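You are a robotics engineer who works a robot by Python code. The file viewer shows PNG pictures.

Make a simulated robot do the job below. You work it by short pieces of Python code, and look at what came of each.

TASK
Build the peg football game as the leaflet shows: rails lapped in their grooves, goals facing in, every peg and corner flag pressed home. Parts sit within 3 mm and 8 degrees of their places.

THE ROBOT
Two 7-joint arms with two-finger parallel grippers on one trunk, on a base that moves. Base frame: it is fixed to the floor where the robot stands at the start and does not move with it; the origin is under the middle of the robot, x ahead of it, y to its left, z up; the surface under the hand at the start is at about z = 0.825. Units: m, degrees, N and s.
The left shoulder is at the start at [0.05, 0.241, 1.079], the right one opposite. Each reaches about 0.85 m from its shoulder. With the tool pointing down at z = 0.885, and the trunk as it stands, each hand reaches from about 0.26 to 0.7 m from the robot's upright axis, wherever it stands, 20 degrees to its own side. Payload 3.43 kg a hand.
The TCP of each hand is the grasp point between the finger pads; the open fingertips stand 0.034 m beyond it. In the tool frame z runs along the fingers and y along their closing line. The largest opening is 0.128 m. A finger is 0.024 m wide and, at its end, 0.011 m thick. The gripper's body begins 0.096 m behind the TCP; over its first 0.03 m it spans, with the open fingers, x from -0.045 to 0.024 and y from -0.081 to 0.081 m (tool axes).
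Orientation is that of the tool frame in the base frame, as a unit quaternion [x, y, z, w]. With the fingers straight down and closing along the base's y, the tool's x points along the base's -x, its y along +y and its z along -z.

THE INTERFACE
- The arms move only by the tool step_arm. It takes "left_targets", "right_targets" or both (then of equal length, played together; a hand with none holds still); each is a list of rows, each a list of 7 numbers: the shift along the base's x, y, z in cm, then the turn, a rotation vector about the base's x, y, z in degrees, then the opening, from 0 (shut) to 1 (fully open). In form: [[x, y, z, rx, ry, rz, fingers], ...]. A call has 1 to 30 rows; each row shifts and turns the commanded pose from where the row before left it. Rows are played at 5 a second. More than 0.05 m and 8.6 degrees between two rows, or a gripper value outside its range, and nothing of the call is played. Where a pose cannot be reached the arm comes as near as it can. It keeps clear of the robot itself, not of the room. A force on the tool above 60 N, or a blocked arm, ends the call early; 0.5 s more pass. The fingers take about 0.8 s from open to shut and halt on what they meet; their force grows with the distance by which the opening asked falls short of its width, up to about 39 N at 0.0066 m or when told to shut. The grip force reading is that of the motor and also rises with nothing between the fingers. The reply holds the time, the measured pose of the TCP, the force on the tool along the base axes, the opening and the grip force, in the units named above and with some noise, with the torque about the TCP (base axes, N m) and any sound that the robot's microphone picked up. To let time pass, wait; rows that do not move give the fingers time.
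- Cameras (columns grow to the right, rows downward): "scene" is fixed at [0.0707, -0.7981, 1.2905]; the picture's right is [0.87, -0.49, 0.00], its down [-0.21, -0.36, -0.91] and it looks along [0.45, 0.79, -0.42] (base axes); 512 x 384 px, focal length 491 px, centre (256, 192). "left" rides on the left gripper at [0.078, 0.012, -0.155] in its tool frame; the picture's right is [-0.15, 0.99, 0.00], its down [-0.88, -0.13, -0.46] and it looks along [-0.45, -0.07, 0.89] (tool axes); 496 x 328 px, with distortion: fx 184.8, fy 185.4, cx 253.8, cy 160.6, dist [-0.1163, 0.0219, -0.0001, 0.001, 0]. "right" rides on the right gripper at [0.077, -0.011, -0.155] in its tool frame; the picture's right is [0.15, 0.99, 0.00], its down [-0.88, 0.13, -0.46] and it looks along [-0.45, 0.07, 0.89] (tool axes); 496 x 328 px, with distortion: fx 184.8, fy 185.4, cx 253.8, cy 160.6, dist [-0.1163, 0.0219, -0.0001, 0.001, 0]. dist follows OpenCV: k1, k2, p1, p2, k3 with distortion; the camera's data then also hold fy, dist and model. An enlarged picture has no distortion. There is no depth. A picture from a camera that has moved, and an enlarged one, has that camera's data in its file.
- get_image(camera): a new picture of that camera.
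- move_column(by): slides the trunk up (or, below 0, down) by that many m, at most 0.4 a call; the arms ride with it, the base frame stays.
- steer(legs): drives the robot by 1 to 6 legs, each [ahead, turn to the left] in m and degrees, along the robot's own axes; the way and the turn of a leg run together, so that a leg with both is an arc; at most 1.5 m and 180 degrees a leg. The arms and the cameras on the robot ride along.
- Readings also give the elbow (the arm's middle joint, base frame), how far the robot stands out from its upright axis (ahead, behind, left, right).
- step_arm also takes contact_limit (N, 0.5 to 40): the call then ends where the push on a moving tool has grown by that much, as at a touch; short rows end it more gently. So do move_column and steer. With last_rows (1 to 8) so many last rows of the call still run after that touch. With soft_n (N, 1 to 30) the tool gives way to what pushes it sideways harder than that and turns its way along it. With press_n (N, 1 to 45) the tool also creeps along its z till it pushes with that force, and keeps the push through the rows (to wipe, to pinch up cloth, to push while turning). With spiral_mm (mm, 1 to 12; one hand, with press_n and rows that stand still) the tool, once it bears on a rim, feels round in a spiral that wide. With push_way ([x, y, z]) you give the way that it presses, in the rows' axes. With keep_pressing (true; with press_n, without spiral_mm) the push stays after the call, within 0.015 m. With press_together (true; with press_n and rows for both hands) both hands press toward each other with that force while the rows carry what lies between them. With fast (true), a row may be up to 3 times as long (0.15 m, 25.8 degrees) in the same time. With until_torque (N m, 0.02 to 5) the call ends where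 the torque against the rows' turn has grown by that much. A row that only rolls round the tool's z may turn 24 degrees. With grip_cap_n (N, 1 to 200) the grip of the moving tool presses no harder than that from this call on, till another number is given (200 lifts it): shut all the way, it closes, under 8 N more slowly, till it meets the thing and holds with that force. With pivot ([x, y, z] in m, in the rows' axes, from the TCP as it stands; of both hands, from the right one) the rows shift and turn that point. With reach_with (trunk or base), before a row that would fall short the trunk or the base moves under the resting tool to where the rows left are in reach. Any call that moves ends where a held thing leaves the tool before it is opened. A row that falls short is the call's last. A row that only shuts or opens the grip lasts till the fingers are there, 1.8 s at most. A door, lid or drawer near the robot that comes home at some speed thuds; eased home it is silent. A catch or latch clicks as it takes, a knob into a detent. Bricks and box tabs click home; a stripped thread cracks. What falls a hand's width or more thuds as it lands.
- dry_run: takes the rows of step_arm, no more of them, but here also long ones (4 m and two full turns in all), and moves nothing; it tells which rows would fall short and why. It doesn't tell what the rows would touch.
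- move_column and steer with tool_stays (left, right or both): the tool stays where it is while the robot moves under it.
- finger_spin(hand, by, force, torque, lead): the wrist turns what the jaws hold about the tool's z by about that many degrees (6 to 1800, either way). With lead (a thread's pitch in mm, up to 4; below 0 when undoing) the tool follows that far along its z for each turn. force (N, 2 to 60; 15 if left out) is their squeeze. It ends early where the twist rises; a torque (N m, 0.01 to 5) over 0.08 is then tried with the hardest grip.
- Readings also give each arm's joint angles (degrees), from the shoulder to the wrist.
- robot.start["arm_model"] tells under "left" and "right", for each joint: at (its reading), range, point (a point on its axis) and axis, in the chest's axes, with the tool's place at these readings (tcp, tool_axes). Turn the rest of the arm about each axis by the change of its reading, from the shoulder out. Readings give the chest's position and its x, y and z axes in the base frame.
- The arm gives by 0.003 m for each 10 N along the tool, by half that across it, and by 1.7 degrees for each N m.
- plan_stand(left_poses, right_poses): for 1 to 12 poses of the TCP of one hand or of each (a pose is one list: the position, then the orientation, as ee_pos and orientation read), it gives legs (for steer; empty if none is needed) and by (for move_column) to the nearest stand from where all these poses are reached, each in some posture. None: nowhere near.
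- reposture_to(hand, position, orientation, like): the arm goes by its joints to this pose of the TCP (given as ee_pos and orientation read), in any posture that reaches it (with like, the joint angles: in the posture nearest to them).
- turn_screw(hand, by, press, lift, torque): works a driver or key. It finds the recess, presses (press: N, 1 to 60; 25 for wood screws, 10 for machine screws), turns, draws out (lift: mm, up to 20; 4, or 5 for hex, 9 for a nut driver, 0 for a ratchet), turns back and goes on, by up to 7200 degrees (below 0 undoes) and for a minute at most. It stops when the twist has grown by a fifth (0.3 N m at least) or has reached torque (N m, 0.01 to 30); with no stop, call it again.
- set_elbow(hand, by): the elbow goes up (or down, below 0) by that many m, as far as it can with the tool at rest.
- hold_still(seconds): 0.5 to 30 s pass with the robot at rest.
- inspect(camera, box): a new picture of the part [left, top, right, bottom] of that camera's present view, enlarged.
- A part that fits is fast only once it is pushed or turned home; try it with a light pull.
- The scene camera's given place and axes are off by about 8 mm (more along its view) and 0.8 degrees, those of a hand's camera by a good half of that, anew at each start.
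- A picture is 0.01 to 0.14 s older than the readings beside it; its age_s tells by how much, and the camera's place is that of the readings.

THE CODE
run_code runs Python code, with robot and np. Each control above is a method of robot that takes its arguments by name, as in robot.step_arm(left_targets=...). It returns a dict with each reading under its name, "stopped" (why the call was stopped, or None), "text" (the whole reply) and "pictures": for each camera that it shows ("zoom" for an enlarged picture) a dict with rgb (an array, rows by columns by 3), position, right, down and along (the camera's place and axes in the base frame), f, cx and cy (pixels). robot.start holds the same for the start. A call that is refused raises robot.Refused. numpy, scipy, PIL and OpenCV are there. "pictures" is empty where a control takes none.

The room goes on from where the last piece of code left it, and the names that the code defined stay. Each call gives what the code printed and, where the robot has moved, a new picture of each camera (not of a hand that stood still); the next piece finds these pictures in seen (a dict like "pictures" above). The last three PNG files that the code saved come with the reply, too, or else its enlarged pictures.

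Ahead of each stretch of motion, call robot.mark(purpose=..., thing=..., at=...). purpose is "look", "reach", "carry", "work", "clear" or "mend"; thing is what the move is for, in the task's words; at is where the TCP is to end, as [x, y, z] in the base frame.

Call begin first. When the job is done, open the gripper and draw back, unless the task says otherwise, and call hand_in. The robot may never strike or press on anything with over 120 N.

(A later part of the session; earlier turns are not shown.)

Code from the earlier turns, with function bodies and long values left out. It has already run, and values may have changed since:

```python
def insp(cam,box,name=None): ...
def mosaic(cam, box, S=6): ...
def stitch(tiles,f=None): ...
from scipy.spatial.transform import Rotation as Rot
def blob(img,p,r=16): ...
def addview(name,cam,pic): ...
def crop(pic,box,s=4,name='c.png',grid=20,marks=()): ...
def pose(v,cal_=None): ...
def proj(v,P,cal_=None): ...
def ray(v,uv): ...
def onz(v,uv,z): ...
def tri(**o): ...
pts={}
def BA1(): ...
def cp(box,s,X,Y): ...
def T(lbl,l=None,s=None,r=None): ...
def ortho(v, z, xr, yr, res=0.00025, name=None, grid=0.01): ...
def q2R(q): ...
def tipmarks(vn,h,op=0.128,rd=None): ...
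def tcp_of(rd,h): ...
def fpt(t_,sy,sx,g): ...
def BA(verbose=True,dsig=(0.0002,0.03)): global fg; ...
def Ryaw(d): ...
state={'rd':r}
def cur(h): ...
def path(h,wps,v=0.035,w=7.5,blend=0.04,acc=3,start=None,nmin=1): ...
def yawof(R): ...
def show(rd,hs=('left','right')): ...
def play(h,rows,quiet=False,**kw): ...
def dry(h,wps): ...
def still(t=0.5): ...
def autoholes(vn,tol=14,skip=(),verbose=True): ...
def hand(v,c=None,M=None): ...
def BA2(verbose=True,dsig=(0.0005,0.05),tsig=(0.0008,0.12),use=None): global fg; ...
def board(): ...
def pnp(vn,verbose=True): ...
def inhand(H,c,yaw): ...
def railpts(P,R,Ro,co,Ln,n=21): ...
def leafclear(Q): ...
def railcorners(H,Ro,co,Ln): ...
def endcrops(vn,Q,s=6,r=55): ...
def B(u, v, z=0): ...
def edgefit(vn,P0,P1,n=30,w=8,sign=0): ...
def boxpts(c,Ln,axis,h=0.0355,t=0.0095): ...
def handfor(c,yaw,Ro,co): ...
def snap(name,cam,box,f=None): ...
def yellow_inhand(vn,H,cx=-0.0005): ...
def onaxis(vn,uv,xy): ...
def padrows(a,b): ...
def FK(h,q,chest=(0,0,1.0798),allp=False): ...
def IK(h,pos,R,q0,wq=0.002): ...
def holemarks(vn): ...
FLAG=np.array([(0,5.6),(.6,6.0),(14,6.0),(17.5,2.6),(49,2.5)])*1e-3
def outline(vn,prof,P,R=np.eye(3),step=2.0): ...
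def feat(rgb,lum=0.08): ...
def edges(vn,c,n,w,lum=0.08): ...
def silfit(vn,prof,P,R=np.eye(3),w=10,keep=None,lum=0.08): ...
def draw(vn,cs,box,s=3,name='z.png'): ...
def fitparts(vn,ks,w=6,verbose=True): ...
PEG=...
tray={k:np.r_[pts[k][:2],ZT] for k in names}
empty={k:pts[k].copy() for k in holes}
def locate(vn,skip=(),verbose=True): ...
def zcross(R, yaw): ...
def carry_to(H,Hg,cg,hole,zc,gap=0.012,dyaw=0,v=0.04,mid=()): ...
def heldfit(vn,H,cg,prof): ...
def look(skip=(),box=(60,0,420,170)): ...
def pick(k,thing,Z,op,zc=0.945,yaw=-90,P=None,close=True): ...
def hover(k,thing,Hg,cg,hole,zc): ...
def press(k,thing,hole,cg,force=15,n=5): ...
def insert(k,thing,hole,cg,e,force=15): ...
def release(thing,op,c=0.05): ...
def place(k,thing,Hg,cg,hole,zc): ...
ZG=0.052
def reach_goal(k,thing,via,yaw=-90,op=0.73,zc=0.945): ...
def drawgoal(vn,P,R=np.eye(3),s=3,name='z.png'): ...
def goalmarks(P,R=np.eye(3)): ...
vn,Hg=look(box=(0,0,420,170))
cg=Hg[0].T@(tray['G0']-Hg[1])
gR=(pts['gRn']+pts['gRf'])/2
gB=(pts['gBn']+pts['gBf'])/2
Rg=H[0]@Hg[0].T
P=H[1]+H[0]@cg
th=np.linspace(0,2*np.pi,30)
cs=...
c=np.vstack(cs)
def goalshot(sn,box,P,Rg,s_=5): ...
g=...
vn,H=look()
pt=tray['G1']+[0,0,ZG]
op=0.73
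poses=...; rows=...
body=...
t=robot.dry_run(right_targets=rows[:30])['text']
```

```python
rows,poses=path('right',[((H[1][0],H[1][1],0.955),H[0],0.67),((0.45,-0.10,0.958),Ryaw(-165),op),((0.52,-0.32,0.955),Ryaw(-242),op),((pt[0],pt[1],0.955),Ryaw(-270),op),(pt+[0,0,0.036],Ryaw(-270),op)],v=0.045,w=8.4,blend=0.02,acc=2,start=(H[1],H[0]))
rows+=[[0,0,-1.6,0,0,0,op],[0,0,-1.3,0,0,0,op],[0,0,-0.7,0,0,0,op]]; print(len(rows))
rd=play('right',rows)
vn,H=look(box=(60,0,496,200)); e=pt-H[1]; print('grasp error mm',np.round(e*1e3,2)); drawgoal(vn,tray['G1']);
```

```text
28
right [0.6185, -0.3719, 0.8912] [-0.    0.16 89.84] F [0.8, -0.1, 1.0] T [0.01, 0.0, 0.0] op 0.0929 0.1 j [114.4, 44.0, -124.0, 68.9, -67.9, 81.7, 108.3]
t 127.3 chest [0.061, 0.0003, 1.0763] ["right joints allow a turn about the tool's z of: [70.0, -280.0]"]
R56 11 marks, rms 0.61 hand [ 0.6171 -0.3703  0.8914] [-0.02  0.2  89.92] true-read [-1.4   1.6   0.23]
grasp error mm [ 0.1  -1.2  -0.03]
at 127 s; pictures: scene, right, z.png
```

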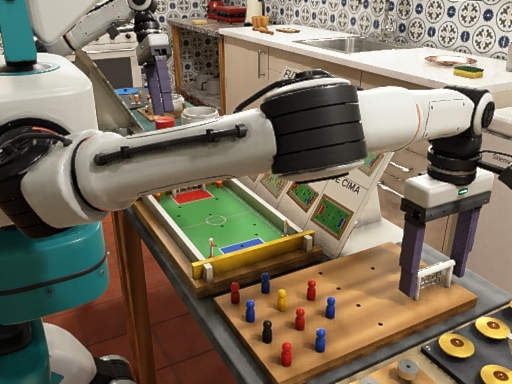

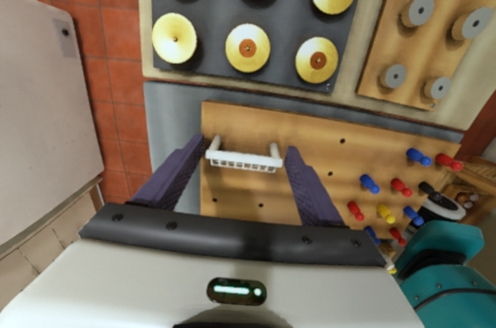

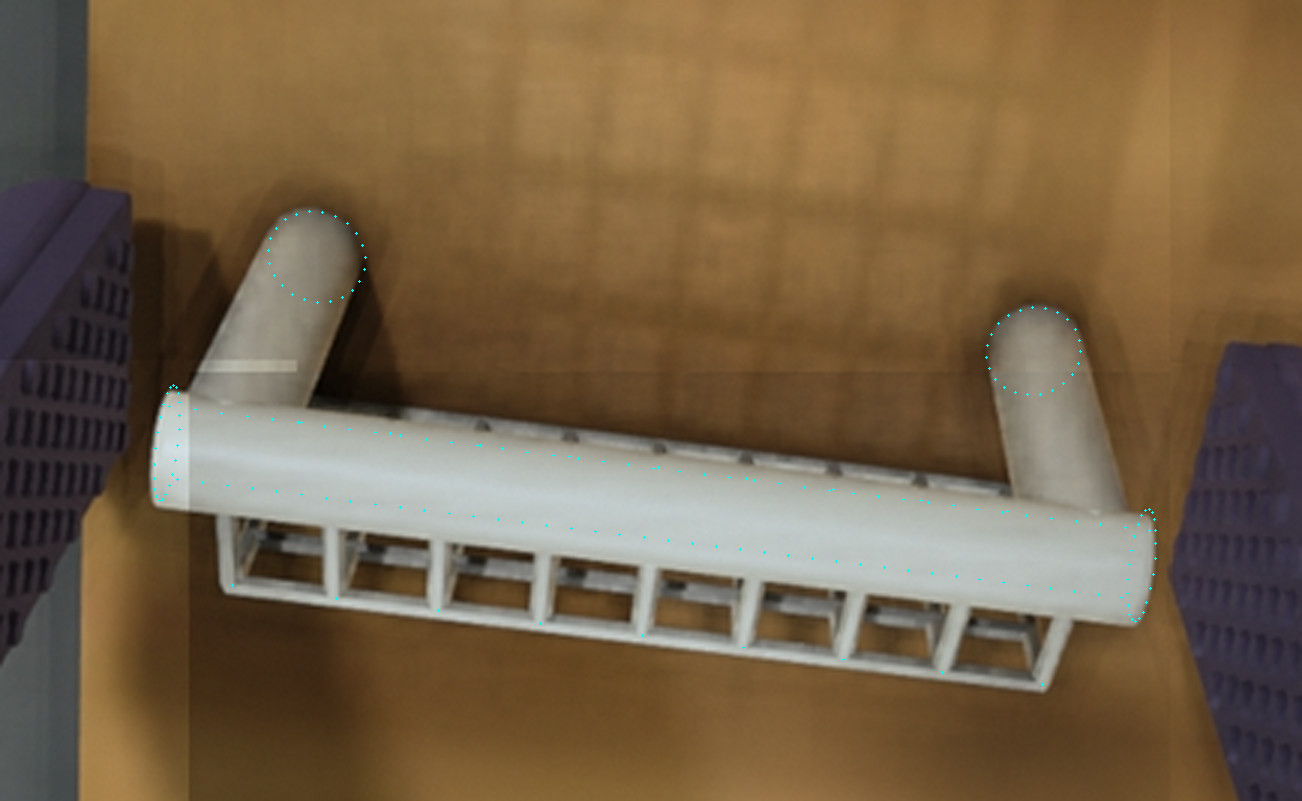

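```python
rd=play('right',[[0]*7])
vn,Hg=look(box=(60,0,496,200)); cg=Hg[0].T@(tray['G1']+[0,-0.0002,0]-Hg[1]); print('in hand',cg*1e3); cg[1]=-0.0001
robot.mark(purpose="carry",thing="goal for the blue end",at=[float(a) for a in gB+[0,0,cg[2]]])
Rz=lambda a:Rot.from_euler('z',a,degrees=True).as_matrix()
Rt=Rz(180)@Hg[0]; pt=gB+[0,0,0.013]-Rt@cg
rows,poses=path('right',[((Hg[1][0],Hg[1][1],0.95),Hg[0]),((0.53,-0.31,0.972),Rz(80)@Hg[0]),((pt[0],pt[1],0.97),Rz(179.9)@Hg[0]),(pt+[0,0,0.036],Rt)],v=0.04,w=8.4,blend=0.02,acc=2,start=(Hg[1],Hg[0]))
rows+=[[0,0,-1.7,0,0,0,0],[0,0,-1.3,0,0,0,0],[0,0,-0.6,0,0,0,0]]
print(len(rows),min(leafclear(P+body@R.T) for P,R in poses),[(round(P[2],3),round(r_[5],1)) for r_,(P,R) in zip(rows,poses)])
t=robot.dry_run(right_targets=rows[:30])['text']; assert 'every row' in t,t
rd=play('right',rows)
for s in(1,-1): empty['hG1%d'%s]=tray['G1']+[s*0.034,0,0]
vn,H=look(skip=('gBn','gBf'))
Rg=H[0]@Hg[0].T; P=H[1]+H[0]@cg
for s,k in((1,'gBn'),(-1,'gBf')): print(k,'hole-pin',np.round((pts[k]-(P+Rg@[s*0.034,0,-0.008]))*1e3,2))
drawgoal(vn,P,Rg,name='z.png');
```

```text
right [0.6185, -0.372, 0.891] [-0.    0.16 89.84] F [0.15, -0.09, -0.01] T [0.03, -0.01, 0.01] op 0.0761 39.1 j [114.4, 44.0, -124.0, 68.9, -68.0, 81.7, 108.3]
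t 128.5 chest [0.061, 0.0003, 1.0763] ["right joints allow a turn about the tool's z of: [70.0, -280.0]"]
R57 11 marks, rms 0.61 hand [ 0.6171 -0.3704  0.8911] [-0.04  0.2  89.92] true-read [-1.42  1.61  0.12]
in hand [ 1.1288 -0.0891 51.7232]
28 0.04902243466600138 [(np.float64(0.905), 0.0), (np.float64(0.938), 0.8), (np.float64(0.952), 8.3), (np.float64(0.955), 8.3), (np.float64(0.957), 8.3), (np.float64(0.959), 8.3), (np.float64(0.962), 8.3), (np.float64(0.964), 8.3), (np.float64(0.966), 8.3), (np.float64(0.968), 8.3), (np.float64(0.97), 8.3), (np.float64(0.971), 8.3), (np.float64(0.972), 8.3), (np.float64(0.972), 8.3), (np.float64(0.971), 8.3), (np.float64(0.971), 8.3), (np.float64(0.971), 8.3), (np.float64(0.971), 8.3), (np.float64(0.971), 8.3), (np.float64(0.971), 8.3), (np.float64(0.97), 8.3), (np.float64(0.97), 8.3), (np.float64(0.969), 8.3), (np.float64(0.956), 5.9), (np.float64(0.945), 0.0)]
right [0.4227, -0.1478, 0.9093] [ -0.08   0.08 -90.32] F [-0.4, 1.1, -0.7] T [0.0, 0.04, 0.03] op 0.0761 39.1 j [114.5, 41.6, -103.9, 121.4, -73.0, 83.0, -13.3]
t 134.6 chest [0.0597, 0.0001, 1.0778] ["right joints allow a turn about the tool's z of: [200.0, -160.0]"]
R58 5 marks, rms 0.16 hand [ 0.4225 -0.1461  0.9088] [  0.02   0.09 -90.14] true-read [-0.21  1.71 -0.47]
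gBn hole-pin [ 0.09  1.15 -5.17]
gBf hole-pin [-0.01  1.18 -5.25]
at 135 s; pictures: scene, right, z.png
```

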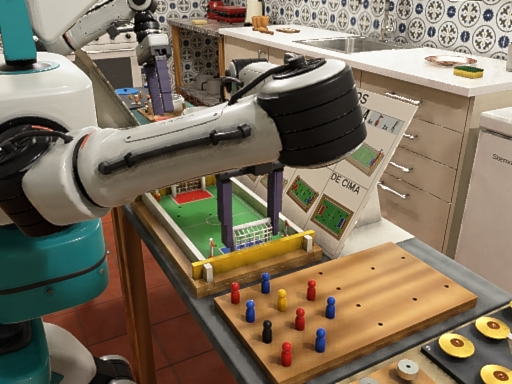

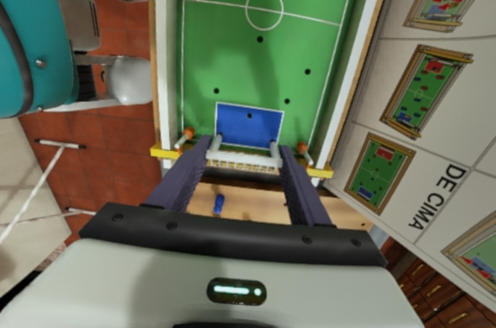

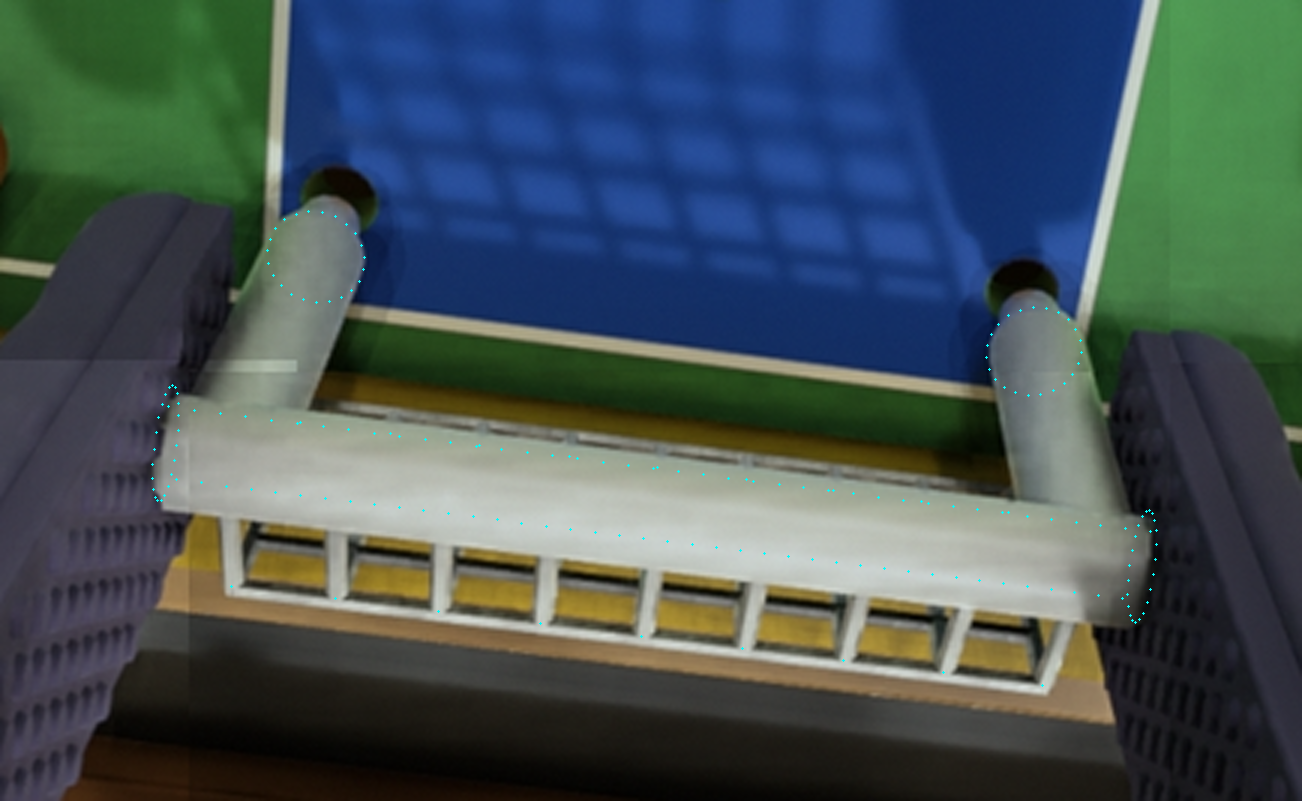

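```python
rd=play('right',[[0.0,0.11,-0.15,0,0,0,0]]+[[0,0,-0.25,0,0,0,0]]*3,contact_limit=6)
vn,H=look(skip=('gBn','gBf')); g=H[1]+H[0]@cg-gB; print('foot-hole',g*1e3)
if g[2]<0.007 and np.hypot(*g[:2])<0.0012:
    robot.mark(purpose="work",thing="goal for the blue end",at=[float(a) for a in gB+[0,0,cg[2]]])
    rd=play('right',[[0]*7]*5,press_n=16); print(rd['right_wrist_force'])
    vn,H=look(skip=('gBn','gBf')); g=H[1]+H[0]@cg-gB; print('foot-hole',g*1e3)
drawgoal(vn,gB,Rz(180),name='z.png');
```

```text
right [0.423, -0.1457, 0.8982] [ -0.08  -0.08 -90.32] F [0.1, -1.1, 0.1] T [-0.06, -0.01, 0.0] op 0.0761 38.4 j [113.4, 41.3, -104.6, 121.7, -74.4, 82.1, -12.8]
t 135.8 chest [0.0598, 0.0, 1.0778] ["right joints allow a turn about the tool's z of: [200.0, -160.0]"]
R59 5 marks, rms 0.1 hand [ 0.4229 -0.1452  0.8993] [ -0.08  -0.06 -90.13] true-read [-0.07  0.48  1.13]
foot-hole [ 0.3002 -0.4113  3.7145]
right [0.422, -0.1452, 0.8942] [  0.08  -0.24 -90.16] F [-1.6, -2.74, 12.42] T [-0.09, 0.11, 0.05] op 0.0761 38.5 j [112.7, 41.2, -104.8, 121.8, -75.2, 81.8, -12.5]
t 137.1 chest [0.0597, -0.0002, 1.0763] ["right joints allow a turn about the tool's z of: [200.0, -160.0]"]
[-0.9, -1.0, 14.7]
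R60 5 marks, rms 0.13 hand [ 0.4226 -0.145   0.8945] [  0.12  -0.21 -90.14] true-read [0.57 0.17 0.33]
foot-hole [ 0.1161 -0.3656 -1.0904]
at 137 s; pictures: scene, right, z.png
```

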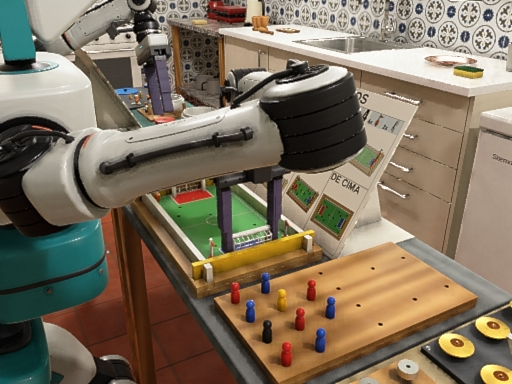

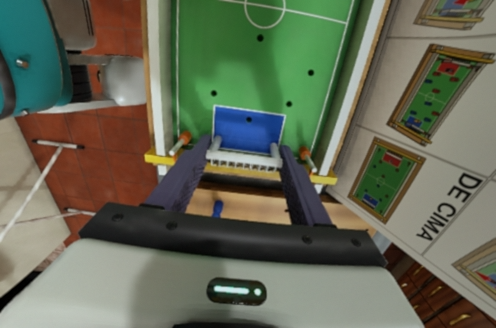

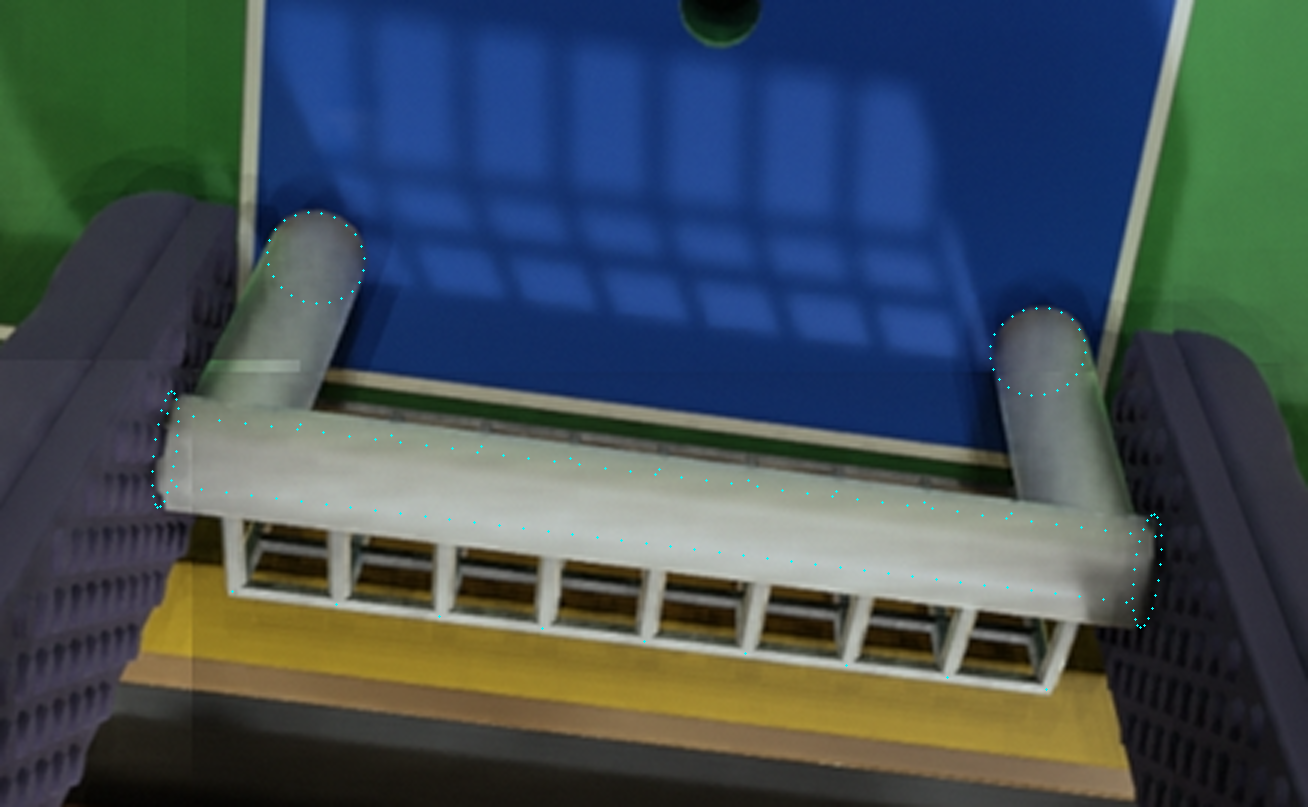

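```python
empty.pop('gBn'); empty.pop('gBf'); state['last']=None
def heldfit(vn,H,cg,prof):
    P=H[1]+H[0]@cg; Ru=H[0]@np.diag([1,-1,-1.])
    a,b=proj(vn,P),proj(vn,P+Ru@[0,0,0.03]); t=(b-a)/np.linalg.norm(b-a); nn=np.array([-t[1],t[0]]); px=np.linalg.norm(proj(vn,P+H[0]@[0,0.001,0])-a)
    return silfit(vn,prof,P,R=Ru,w=4,keep=lambda c:np.abs((c-a)@nn)<5.3*px)
ZP=0.041
release('goal for the blue end',0.67,c=0.04)
vn,Hg,cg=pick('p21','first red peg',ZP,0.2)
print(heldfit(vn,Hg,cg,PEG)[:4])
vn,H,cg,e,f=hover('p21','first red peg',Hg,cg,'dRf',0.96)
s=snap('S63','scene',[190,170,245,220]); th=np.linspace(0,2*np.pi,30)
c,_=outline('S63',PEG,H[1]+H[0]@cg); draw('S63',[c,proj('S63',pts['dRf']+0.0035*np.c_[np.cos(th),np.sin(th),0*th])],[c[:,0].min()-50,c[:,1].min()-10,c[:,0].max()+50,c[:,1].max()+60],5,'c1.png')
c,_=outline(vn,PEG,H[1]+H[0]@cg); draw(vn,[c],[c[:,0].min()-70,c[:,1].min()-50,c[:,0].max()+70,c[:,1].max()+20],4);
```

```text
released 0.0863 [0.4, 0.4, 0.1] z 0.8942 -> 0.893 lifted 0.55 for 14.7
R61 5 marks, rms 0.14 hand [ 0.4228 -0.1444  0.8935] [  0.02  -0.16 -90.15] true-read [-0.19  0.83  0.5 ]
right [0.4467, -0.2962, 0.8807] [ -0.16   0.32 -90.  ] F [0.0, 0.3, 0.6] T [0.01, -0.03, 0.01] op 0.0254 0.1 j [110.7, 66.8, -107.1, 119.2, -81.8, 87.7, -38.9]
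t 140.5 chest [0.0603, -0.0, 1.0801] ["right joints allow a turn about the tool's z of: [210.0, -130.0]"]
R62 11 marks, rms 0.95 hand [ 0.4463 -0.2963  0.8806] [ -0.16   0.27 -89.86] true-read [-0.41 -0.06 -0.09]
grasp error mm [ 0.07  0.72 -0.21]
right [0.4467, -0.2962, 0.8807] [ -0.16   0.32 -90.  ] F [-0.04, 0.11, -0.17] T [0.01, 0.02, -0.01] op 0.0124 38.8 j [110.7, 66.8, -107.1, 119.2, -81.8, 87.7, -38.9]
t 141.1 chest [0.0603, -0.0, 1.0801] ["right joints allow a turn about the tool's z of: [210.0, -130.0]"]
R63 9 marks, rms 0.96 hand [ 0.4463 -0.2962  0.8805] [ -0.17   0.27 -89.85] true-read [-0.41 -0.01 -0.15]
in hand mm [ 0.48  0.19 41.15]
(array([-0.7961, -1.1218]), np.float64(-0.2058293030455442), np.float64(0.28470590861958783), np.float64(1.0))
right [0.4651, 0.0842, 0.8964] [ -0.32   0.32 -90.  ] F [0.4, 0.3, 0.5] T [0.01, 0.01, -0.04] op 0.0124 39.3 j [109.1, -2.6, -101.9, 82.7, -69.0, 80.2, -8.4]
t 144.3 chest [0.0604, 0.0004, 1.0779] ["right joints allow a turn about the tool's z of: [190.0, -160.0]"]
R64 4 marks, rms 0.15 hand [0.4654 0.0843 0.8965] [ -0.18   0.27 -90.01] true-read [0.27 0.15 0.13]
hole-pin mm [-0.56 -0.02 -3.54] held fit [-0.19 -1.2 ] [0.27 0.48 1.  ]
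at 144 s; pictures: scene, right, c1.png, z.png
```

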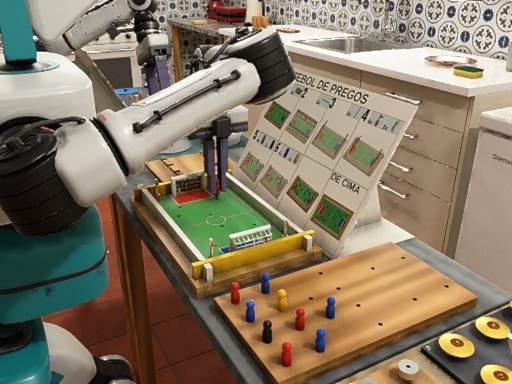

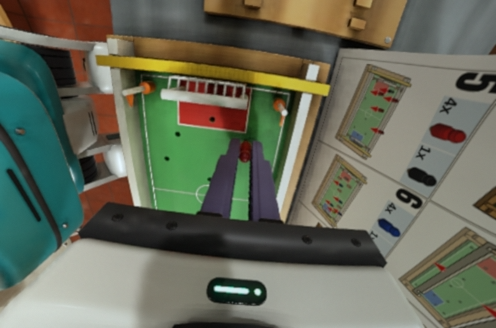

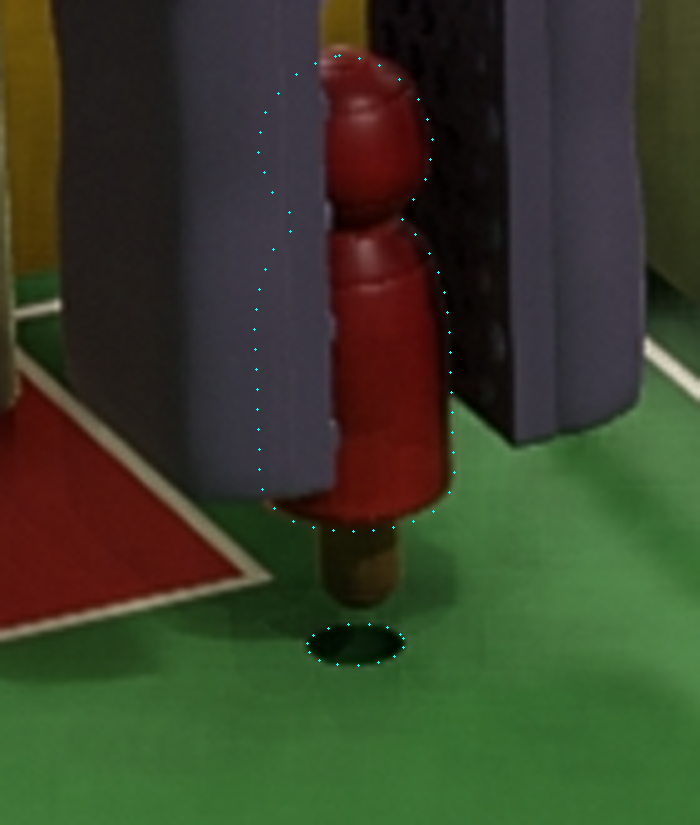

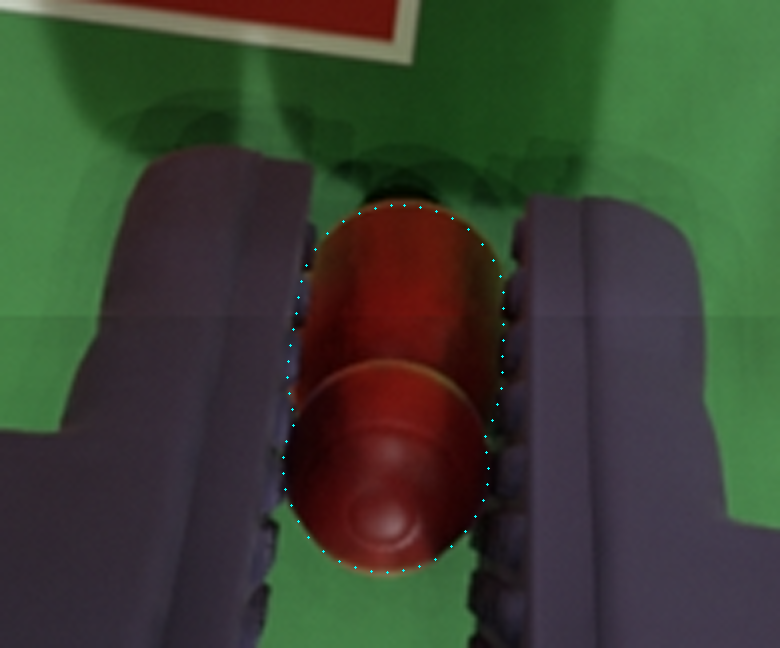

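```python
def place(k,thing,Hg,cg,hole,zc):
    vn,H,cg,e,f=hover(k,thing,Hg,cg,hole,zc)
    if k[0]=='p' and f[2]<0.6 and f[3]>0.7 and abs(f[0][1])<4:
        dx=-f[0][1]*0.00022; cg[0]+=dx; e=e-H[0][:,0]*dx
    if np.hypot(*e[:2])<0.003 and np.abs(f[0]).max()<4: return insert(k,thing,hole,cg,e),cg
    print('CHECK'); return False,cg
def do(prev,k,thing,hole):
    release(prev,0.16)
    vn,Hg,cg=pick(k,thing,ZP,0.2)
    ok,cg=place(k,thing,Hg,cg,hole,0.96); state['cg']=cg; print('==>',thing,hole,ok); return ok
cg[0]+=0.00026; e[1]-=0.00026
ok=insert('p21','first red peg','dRf',cg,e); print(ok)
if ok: ok=do('first red peg','p12','second red peg','dRn')
```

```text
right [0.4645, 0.0841, 0.8919] [ -0.24   0.24 -90.  ] F [-1.5, 0.8, 2.4] T [0.0, -0.03, 0.01] op 0.0124 39.4 j [108.6, -2.6, -102.3, 83.0, -69.4, 79.7, -8.2]
t 145.4 chest [0.0602, 0.0003, 1.0779] ["right joints allow a turn about the tool's z of: [190.0, -160.0]"]
R65 5 marks, rms 0.29 hand [0.4646 0.0843 0.8919] [ -0.14   0.24 -89.99] true-read [ 0.09  0.21 -0.04]
foot-hole mm [-0.17  0.19  6.87]
right [0.4647, 0.0841, 0.8847] [ -0.16   0.32 -90.  ] F [-1.11, -1.38, 7.95] T [-0.09, 0.09, 0.01] op 0.0124 39.3 j [108.0, -2.7, -102.7, 83.2, -70.0, 79.1, -8.0]
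t 146.6 chest [0.0603, -0.0009, 1.0775] ["right joints allow a turn about the tool's z of: [190.0, -160.0]", 'heard: snap']
[-1.8, -1.8, 7.7]
R66 5 marks, rms 0.31 hand [0.4647 0.0843 0.8851] [ -0.14   0.28 -90.01] true-read [-0.    0.15  0.37]
foot-hole mm [-0.06  0.16  0.09] held fit [0.63 0.22] [0.04 0.23 1.  ]
True
released 0.0201 [-0.5, -1.0, 0.5] z 0.8847 -> 0.8842 lifted 0.34 for 7.7
R67 5 marks, rms 0.39 hand [0.4647 0.0844 0.884 ] [ -0.1    0.36 -89.95] true-read [-1.31 -0.61 -0.16]
right [0.3943, -0.3432, 0.8796] [  0.08  -0.08 -89.92] F [0.3, -0.3, 0.7] T [0.03, 0.0, 0.0] op 0.0252 0.2 j [111.1, 81.8, -104.5, 127.9, -83.9, 93.1, -44.1]
t 150.8 chest [0.0602, 0.0005, 1.0789] ["right joints allow a turn about the tool's z of: [210.0, -120.0]"]
R68 16 marks, rms 0.86 hand [ 0.3942 -0.3435  0.88  ] [  0.06  -0.1  -89.69] true-read [-0.1  -0.26  0.45]
grasp error mm [0.18 0.12 0.35]
right [0.3944, -0.3432, 0.8796] [  0.24  -0.08 -89.92] F [-0.07, -0.09, 0.29] T [-0.03, 0.02, -0.01] op 0.0126 39.3 j [111.1, 81.8, -104.5, 128.0, -84.0, 93.1, -44.1]
t 151.6 chest [0.0602, 0.0005, 1.0789] ["right joints allow a turn about the tool's z of: [210.0, -120.0]"]
R69 14 marks, rms 0.94 hand [ 0.3944 -0.3435  0.88  ] [  0.12  -0.1  -89.69] true-read [-0.   -0.26  0.4 ]
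in hand mm [ 0.19 -0.09 40.6 ]
right [0.3822, 0.0862, 0.8963] [  0.08  -0.08 -89.92] F [0.6, 0.3, -0.8] T [-0.04, 0.0, 0.01] op 0.0126 39.2 j [114.4, -2.9, -101.5, 98.7, -67.1, 74.9, 5.9]
t 155.1 chest [0.061, -0.0004, 1.0783] ["right joints allow a turn about the tool's z of: [180.0, -180.0]"]
R70 4 marks, rms 0.37 hand [0.3812 0.0861 0.8957] [  0.12  -0.09 -89.81] true-read [-0.98 -0.13 -0.63]
hole-pin mm [-0.56 -1.11 -3.26] held fit [-0.14 -0.23] [0.22 0.51 1.  ]
right [0.3804, 0.0843, 0.8914] [  0.16  -0.   -89.92] F [-0.3, -0.2, 2.2] T [0.01, 0.06, -0.01] op 0.0126 38.9 j [114.1, -2.7, -101.9, 99.2, -67.6, 74.4, 6.2]
t 156.3 chest [0.0609, -0.0004, 1.0783] ["right joints allow a turn about the tool's z of: [180.0, -180.0]"]
R71 4 marks, rms 0.41 hand [0.3807 0.0844 0.8912] [  0.14  -0.05 -89.84] true-read [ 0.29  0.1  -0.16]
foot-hole mm [ 0.03 -0.47  6.82]
right [0.3814, 0.0837, 0.8846] [  0.16  -0.   -89.92] F [-1.17, -0.88, 7.67] T [-0.08, 0.08, -0.02] op 0.0126 38.9 j [113.5, -3.0, -102.5, 99.3, -68.3, 73.7, 6.5]
t 157.6 chest [0.0606, -0.0006, 1.0783] ["right joints allow a turn about the tool's z of: [170.0, -180.0]", 'heard: snap']
[-1.2, -2.0, 7.5]
R72 4 marks, rms 0.47 hand [0.3806 0.0845 0.8846] [  0.15  -0.04 -89.82] true-read [-0.78  0.79 -0.04]
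foot-hole mm [-0.03 -0.37  0.15] held fit [-0.06  0.2 ] [1.37 0.32 1.  ]
==> second red peg dRn True
at 158 s; pictures: scene, right, z.png
```

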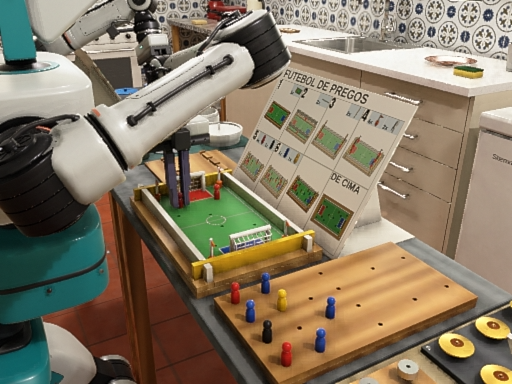

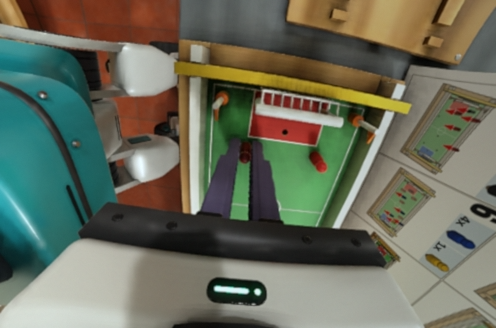

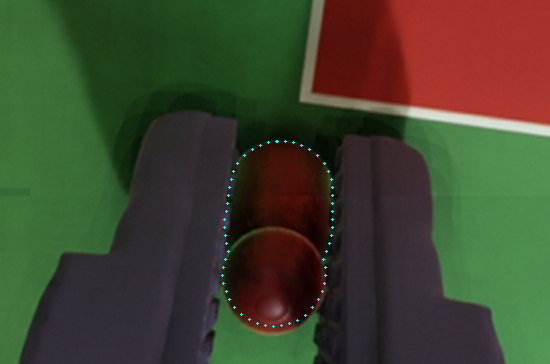

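```python
def seat(sn,k,hole):
    prof=PEG if k[0]=='p' else FLAG; P=pts[hole]
    sh,gr,md,ok,c=silfit(sn,prof,P,w=5); a=proj(sn,P+[0,0,.015]); up=proj(sn,P+[0,0,.016])-a; side=np.array([up[1],-up[0]])/np.linalg.norm(up)
    print(k,hole,'up mm',round(float(sh@up/(up@up)),2),'side px',round(float(sh@side),2),'fit',np.round([gr,md,ok],2)); return c
s=snap('S73','scene',[160,160,240,220]); cs=[seat('S73','p21','dRf'),seat('S73','F2','fRf')]
c=outline('S73',PEG,pts['dRf'])[0]; c2=outline('S73',PEG,pts['dRn'])[0]
draw('S73',[c,c2,outline('S73',FLAG,pts['fRf'])[0]],[60,60,420,330],4);
```

```text
p21 dRf up mm 0.22 side px -0.49 fit [-0.29  0.31  0.99]
F2 fRf up mm 0.09 side px -0.73 fit [0.29 0.3  0.87]
at 158 s; pictures: z.png
```

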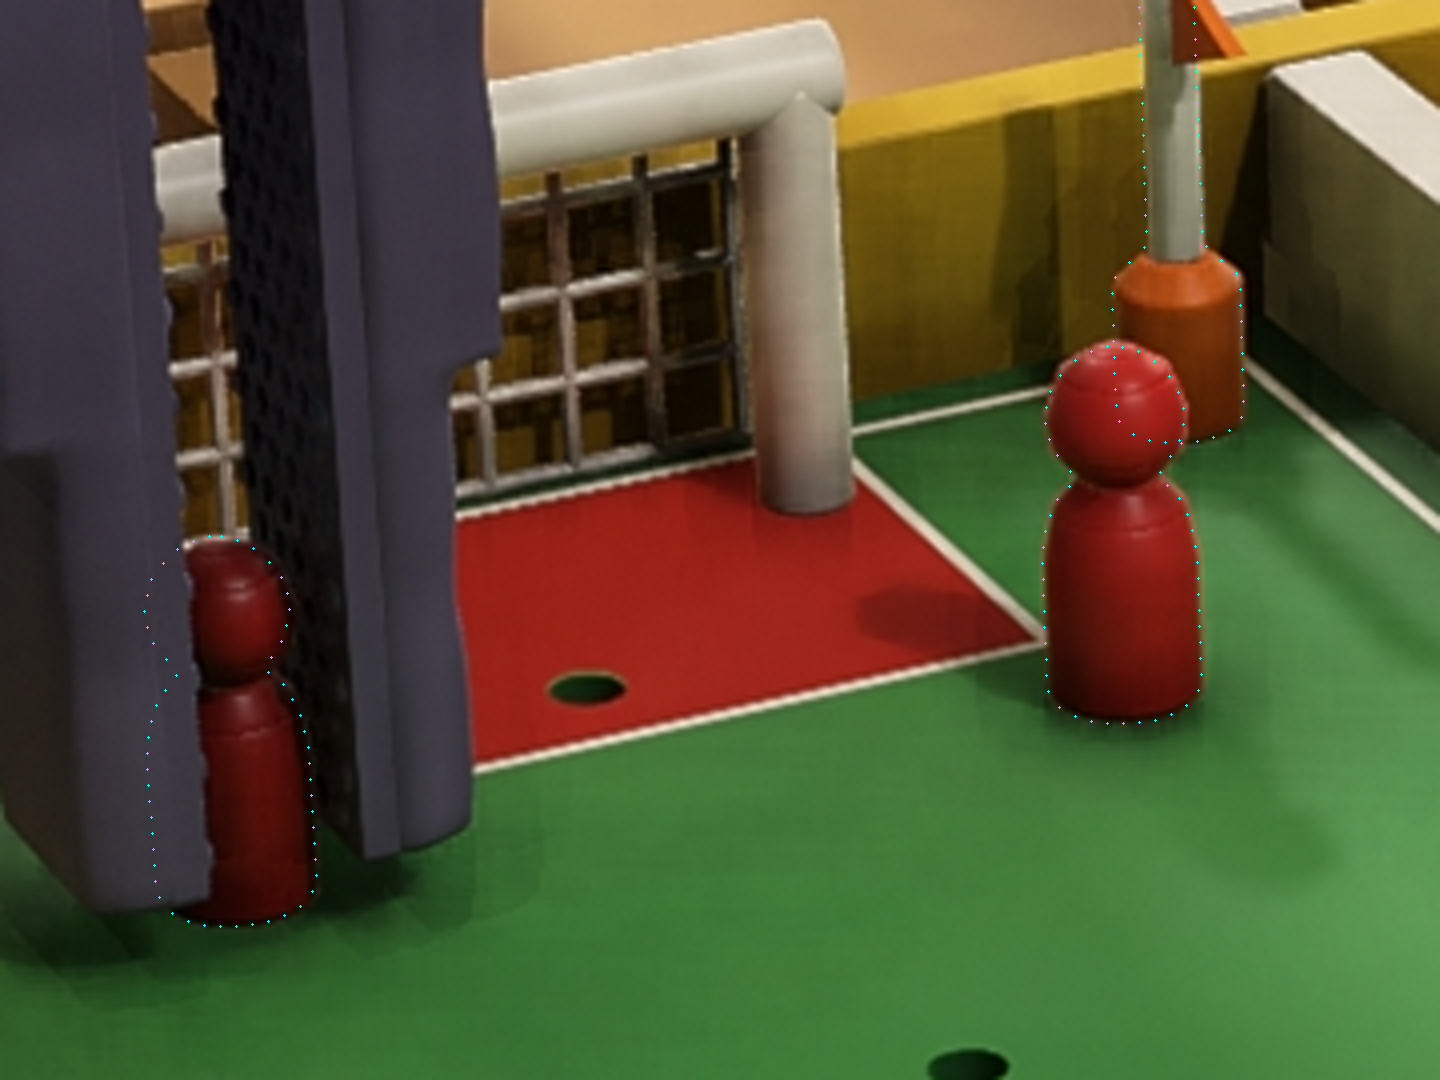

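```python
press.__defaults__=(15,6)
ok=do('second red peg','p03','third red peg','cR')
if ok: ok=do('third red peg','p00','fourth red peg','wR')
```

```text
released 0.0201 [-0.4, -0.2, 0.3] z 0.8846 -> 0.8833 lifted 0.33 for 7.5
R73 4 marks, rms 0.51 hand [0.3805 0.0846 0.8833] [  0.17  -0.04 -89.83] true-read [-0.55  0.07 -0.  ]
right [0.3414, -0.3914, 0.8813] [ -0.16  -0.16 -90.24] F [-0.2, -0.4, -0.1] T [0.01, -0.02, 0.01] op 0.0255 0.1 j [115.4, 97.2, -104.3, 133.1, -84.8, 100.3, -53.0]
t 162.0 chest [0.0601, -0.0002, 1.075] ["right joints allow a turn about the tool's z of: [220.0, -110.0]"]
R74 13 marks, rms 0.76 hand [ 0.3423 -0.3907  0.8802] [ -0.14  -0.23 -90.13] true-read [ 0.86  0.7  -1.09]
grasp error mm [ 0.17 -0.48  0.19]
right [0.3414, -0.3914, 0.8814] [ -0.08  -0.24 -90.24] F [0.14, 0.04, 0.08] T [0.02, 0.01, 0.0] op 0.0123 39.4 j [115.4, 97.2, -104.3, 133.1, -84.8, 100.3, -53.0]
t 162.8 chest [0.06, -0.0002, 1.075] ["right joints allow a turn about the tool's z of: [220.0, -110.0]"]
R75 12 marks, rms 0.79 hand [ 0.3422 -0.3907  0.8802] [ -0.11  -0.24 -90.14] true-read [ 0.77  0.68 -1.18]
in hand mm [-0.29  0.34 40.82]
right [0.4216, 0.0245, 0.8966] [ -0.08  -0.24 -90.24] F [0.7, 0.2, 0.4] T [0.03, 0.04, -0.02] op 0.0123 39.2 j [113.6, 8.3, -103.5, 102.2, -68.6, 76.5, -1.3]
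t 166.4 chest [0.0598, 0.0002, 1.0781] ["right joints allow a turn about the tool's z of: [210.0, -170.0]"]
R76 7 marks, rms 0.37 hand [0.4215 0.0251 0.8974] [ -0.12  -0.28 -90.17] true-read [-0.13  0.61  0.84]
hole-pin mm [ 1.3   0.52 -4.81] held fit [0.22 0.91] [0.28 0.49 1.  ]
right [0.4245, 0.0247, 0.8911] [ -0.24  -0.08 -90.24] F [-1.9, 0.0, 4.3] T [0.03, 0.11, 0.01] op 0.0123 39.8 j [112.7, 8.2, -104.0, 101.9, -69.2, 75.9, -1.4]
t 167.5 chest [0.0595, 0.0002, 1.0782] ["right joints allow a turn about the tool's z of: [210.0, -170.0]"]
R77 7 marks, rms 0.51 hand [0.4228 0.0257 0.8908] [ -0.29  -0.09 -90.18] true-read [-1.65  0.98 -0.29]
foot-hole mm [-0.03  0.02  6.18]
right [0.4227, 0.0264, 0.8835] [ -0.16  -0.16 -90.16] F [-2.35, -0.57, 8.72] T [-0.05, 0.12, 0.0] op 0.0123 38.5 j [112.1, 7.9, -104.6, 102.1, -70.0, 75.3, -1.1]
t 169.0 chest [0.0595, 0.001, 1.0778] ["right joints allow a turn about the tool's z of: [210.0, -170.0]", 'heard: snap']
[-3.1, -1.0, 13.6]
R78 7 marks, rms 0.69 hand [0.4228 0.0258 0.884 ] [ -0.2   -0.15 -90.14] true-read [ 0.07 -0.62  0.53]
foot-hole mm [-0.05  0.08 -0.6 ] held fit [0.17 0.32] [0.32 0.25 1.  ]
==> third red peg cR True
released 0.0204 [0.6, 0.5, -0.1] z 0.8835 -> 0.8845 lifted 0.63 for 13.6
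R79 7 marks, rms 0.44 hand [0.4238 0.0254 0.8852] [ -0.12  -0.21 -90.17] true-read [-0.04 -0.23  0.68]
right [0.3429, -0.2472, 0.8797] [  0.     0.16 -89.84] F [0.1, -0.1, -0.6] T [-0.03, -0.04, -0.03] op 0.0253 0.2 j [117.6, 69.4, -109.4, 142.2, -79.0, 86.4, -19.4]
t 172.8 chest [0.0603, -0.0006, 1.0775] ["right joints allow a turn about the tool's z of: [190.0, -150.0]"]
R80 10 marks, rms 0.81 hand [ 0.3424 -0.2471  0.8801] [ -0.06   0.26 -89.62] true-read [-0.52  0.1   0.37]
grasp error mm [ 0.15 -0.55  0.33]
right [0.343, -0.2472, 0.8796] [  0.     0.16 -89.84] F [-0.13, -0.13, 0.16] T [0.02, -0.03, -0.01] op 0.0122 39.3 j [117.5, 69.4, -109.4, 142.2, -79.0, 86.4, -19.4]
t 173.6 chest [0.0603, -0.0006, 1.0775] ["right joints allow a turn about the tool's z of: [190.0, -150.0]"]
R81 8 marks, rms 0.88 hand [ 0.3426 -0.2471  0.8799] [ -0.04   0.27 -89.63] true-read [-0.35  0.11  0.34]
in hand mm [-0.74 -0.1  40.54]
right [0.4794, -0.0543, 0.8966] [  0.     0.16 -89.84] F [-0.2, -0.7, 0.8] T [0.0, 0.01, -0.01] op 0.0121 38.9 j [111.3, 21.6, -105.2, 101.3, -71.7, 79.4, -14.8]
t 176.2 chest [0.0597, -0.0005, 1.0782] ["right joints allow a turn about the tool's z of: [210.0, -160.0]"]
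R82 5 marks, rms 0.46 hand [ 0.48   -0.0547  0.8964] [  0.04   0.25 -89.69] true-read [ 0.65 -0.36 -0.18]
hole-pin mm [ 0.49  0.33 -4.07] held fit [ 0.32 -0.95] [0.03 0.47 1.  ]
right [0.4814, -0.0545, 0.8896] [  0.16   0.16 -89.84] F [-0.2, -0.4, 3.7] T [-0.02, 0.0, 0.03] op 0.0121 39.0 j [110.7, 21.5, -105.6, 101.4, -72.4, 78.9, -14.6]
t 177.4 chest [0.0595, -0.0005, 1.0783] ["right joints allow a turn about the tool's z of: [210.0, -160.0]"]
R83 5 marks, rms 0.44 hand [ 0.4803 -0.0542  0.8909] [  0.11   0.17 -89.68] true-read [-1.07  0.26  1.26]
foot-hole mm [-0.16  0.2   6.51]
right [0.4805, -0.0542, 0.884] [  0.16   0.16 -89.76] F [-0.68, -1.07, 8.88] T [-0.09, 0.06, 0.0] op 0.0121 38.8 j [110.0, 21.4, -106.0, 101.6, -73.2, 78.2, -14.3]
t 178.9 chest [0.0599, 0.0002, 1.0777] ["right joints allow a turn about the tool's z of: [210.0, -160.0]", 'heard: snap']
[-0.6, -1.6, 13.1]
R84 5 marks, rms 0.51 hand [ 0.4803 -0.0543  0.884 ] [  0.19   0.19 -89.72] true-read [-0.19 -0.06  0.02]
foot-hole mm [-0.13  0.19 -0.33] held fit [ 0.26 -0.23] [0.03 0.13 1.  ]
==> fourth red peg wR True
at 179 s; pictures: scene, right, z.png
```

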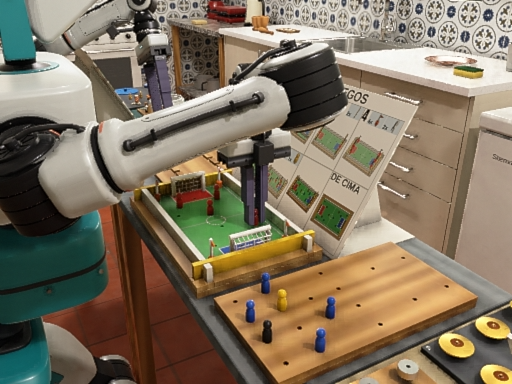

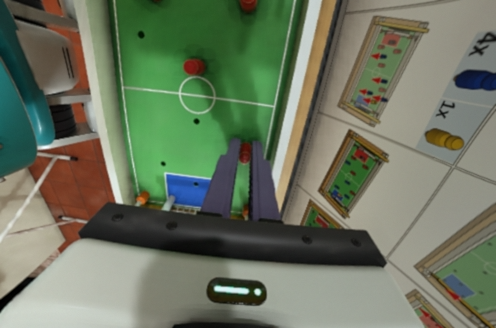

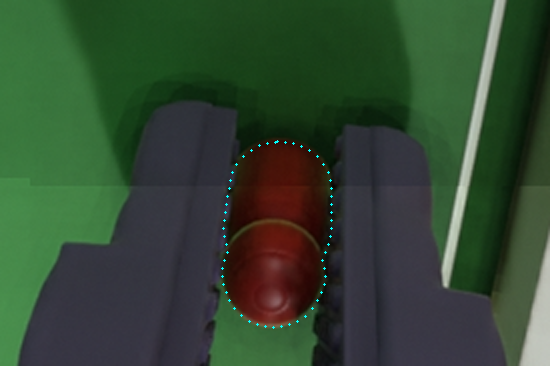

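```python
ok=do('fourth red peg','p02','black keeper peg','kR')
if ok: ok=do('black keeper peg','p13','first blue peg','wB')
```

```text
released 0.0201 [-0.1, 0.2, 0.3] z 0.884 -> 0.8841 lifted 0.6 for 13.1
R85 4 marks, rms 0.52 hand [ 0.4802 -0.0543  0.884 ] [  0.19   0.18 -89.72] true-read [-0.19 -0.08 -0.06]
right [0.3429, -0.3426, 0.8798] [ -0.4   -0.24 -90.16] F [-0.3, 0.6, 0.4] T [0.0, 0.0, -0.02] op 0.0251 0.0 j [116.5, 89.8, -107.3, 137.6, -83.0, 96.5, -41.7]
t 183.2 chest [0.0615, 0.0, 1.0779] ["right joints allow a turn about the tool's z of: [210.0, -130.0]"]
R86 14 marks, rms 0.66 hand [ 0.3429 -0.3428  0.8799] [ -0.42  -0.22 -90.08] true-read [ 0.05 -0.19  0.07]
grasp error mm [-0.52 -0.36  0.53]
right [0.3429, -0.3426, 0.8798] [ -0.4   -0.24 -90.16] F [-0.1, -0.1, 0.1] T [-0.03, -0.01, 0.03] op 0.0123 38.9 j [116.5, 89.8, -107.3, 137.6, -83.0, 96.5, -41.7]
t 184.0 chest [0.0615, 0.0, 1.0779] ["right joints allow a turn about the tool's z of: [210.0, -130.0]"]
R87 13 marks, rms 0.68 hand [ 0.343  -0.3428  0.8799] [ -0.41  -0.22 -90.08] true-read [ 0.1  -0.21  0.11]
in hand mm [-0.19 -0.28 40.52]
right [0.4223, 0.1083, 0.897] [ -0.24  -0.08 -90.24] F [0.3, 0.5, 0.0] T [-0.02, -0.01, 0.02] op 0.0123 38.9 j [112.7, -6.9, -102.7, 86.2, -65.6, 77.3, -2.0]
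t 187.6 chest [0.0615, 0.0, 1.0779] ["right joints allow a turn about the tool's z of: [130.0, -170.0]"]
R88 3 marks, rms 0.21 hand [0.4221 0.1085 0.8971] [ -0.23  -0.16 -90.11] true-read [-0.16  0.18  0.12]
hole-pin mm [ 0.75  0.84 -4.66] held fit [0.61 0.75] [0.38 0.79 1.  ]
right [0.4242, 0.1101, 0.8892] [ -0.08  -0.08 -90.24] F [-1.6, 1.4, 3.9] T [-0.04, 0.04, 0.02] op 0.0123 38.4 j [112.0, -7.2, -103.2, 86.0, -66.2, 76.7, -2.0]
t 188.9 chest [0.0613, 0.0, 1.0779] ["right joints allow a turn about the tool's z of: [130.0, -170.0]"]
R89 3 marks, rms 0.48 hand [0.4229 0.1094 0.8909] [ -0.17  -0.1  -90.19] true-read [-1.26 -0.66  1.75]
foot-hole mm [0.12 0.19 6.48]
right [0.4231, 0.1093, 0.8837] [ -0.08  -0.08 -90.32] F [-1.09, -0.22, 8.13] T [-0.05, 0.06, 0.04] op 0.0123 39.0 j [111.3, -7.4, -103.8, 86.2, -66.8, 76.0, -1.7]
t 190.2 chest [0.0591, 0.0003, 1.0775] ["right joints allow a turn about the tool's z of: [130.0, -170.0]", 'heard: snap']
[-1.5, -0.2, 11.9]
R90 3 marks, rms 0.37 hand [0.4229 0.1096 0.8839] [ -0.18  -0.07 -90.2 ] true-read [-0.19  0.25  0.25]
foot-hole mm [ 0.08  0.32 -0.52] held fit [ 5.76 -3.73] [0.35 0.65 0.55]
==> black keeper peg kR True
released 0.0203 [0.0, -0.6, 0.5] z 0.8837 -> 0.8835 lifted 0.55 for 11.9
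R91 2 marks, rms 0.08 hand [0.4231 0.1094 0.8836] [ -0.16  -0.09 -90.25] true-read [-0.31  0.29  0.08]
right [0.3948, -0.3932, 0.8801] [ -0.08   0.08 -90.  ] F [0.0, -0.6, -0.4] T [0.02, 0.01, -0.01] op 0.0253 0.0 j [117.7, 87.8, -110.1, 123.4, -84.9, 95.8, -54.2]
t 194.7 chest [0.0603, 0.0006, 1.0761] ["right joints allow a turn about the tool's z of: [220.0, -110.0]"]
R92 15 marks, rms 1.2 hand [ 0.394  -0.3916  0.8804] [ -0.03  -0.01 -89.85] true-read [-0.76  1.55  0.27]
grasp error mm [0.38 0.29 0.03]
right [0.3948, -0.3932, 0.88] [ -0.08   0.08 -90.  ] F [0.01, 0.01, 0.0] T [0.0, 0.01, 0.02] op 0.0124 38.8 j [117.7, 87.8, -110.1, 123.5, -84.9, 95.8, -54.2]
t 195.5 chest [0.0603, 0.0006, 1.0761] ["right joints allow a turn about the tool's z of: [220.0, -110.0]"]
R93 14 marks, rms 1.16 hand [ 0.394  -0.3917  0.8803] [ -0.01  -0.   -89.85] true-read [-0.77  1.55  0.28]
in hand mm [ 0.3   0.4  40.88]
right [0.3652, 0.0496, 0.8963] [ -0.08   0.08 -90.  ] F [0.1, 0.2, -0.2] T [-0.01, -0.02, 0.02] op 0.0124 39.3 j [118.0, 3.0, -103.3, 108.0, -65.6, 71.6, 7.8]
t 199.1 chest [0.0599, 0.0004, 1.0779] ["right joints allow a turn about the tool's z of: [200.0, -180.0]"]
R94 6 marks, rms 0.64 hand [0.3654 0.0496 0.8969] [ -0.09   0.02 -89.99] true-read [0.19 0.   0.65]
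hole-pin mm [-0.57 -0.8  -4.24] held fit [-0.07 -0.1 ] [0.06 0.46 1.  ]
right [0.3649, 0.0484, 0.8901] [ -0.08   0.24 -90.  ] F [0.9, 2.2, 2.1] T [0.06, -0.01, 0.03] op 0.0124 38.6 j [117.5, 3.0, -103.8, 108.7, -66.6, 70.8, 8.4]
t 200.3 chest [0.0599, 0.0005, 1.078] ["right joints allow a turn about the tool's z of: [200.0, -180.0]"]
R95 6 marks, rms 0.71 hand [0.3646 0.0487 0.8909] [ -0.01   0.14 -89.94] true-read [-0.27  0.32  0.75]
foot-hole mm [-0.12  0.03  6.15]
right [0.3644, 0.0493, 0.8836] [  0.08   0.24 -90.16] F [0.24, 0.58, 8.26] T [0.0, -0.03, 0.04] op 0.0124 38.5 j [116.9, 2.7, -104.5, 108.9, -67.5, 70.0, 8.8]
t 201.8 chest [0.0596, 0.0004, 1.0779] ["right joints allow a turn about the tool's z of: [190.0, -180.0]", 'heard: snap']
[0.9, -0.1, 10.8]
R96 6 marks, rms 0.7 hand [0.3645 0.0488 0.8839] [  0.12   0.16 -90.  ] true-read [ 0.11 -0.51  0.31]
foot-hole mm [-0.14  0.1  -0.8 ] held fit [ 0.42 -0.02] [0.06 0.36 1.  ]
==> first blue peg wB True
at 202 s; pictures: scene, right, z.png
```

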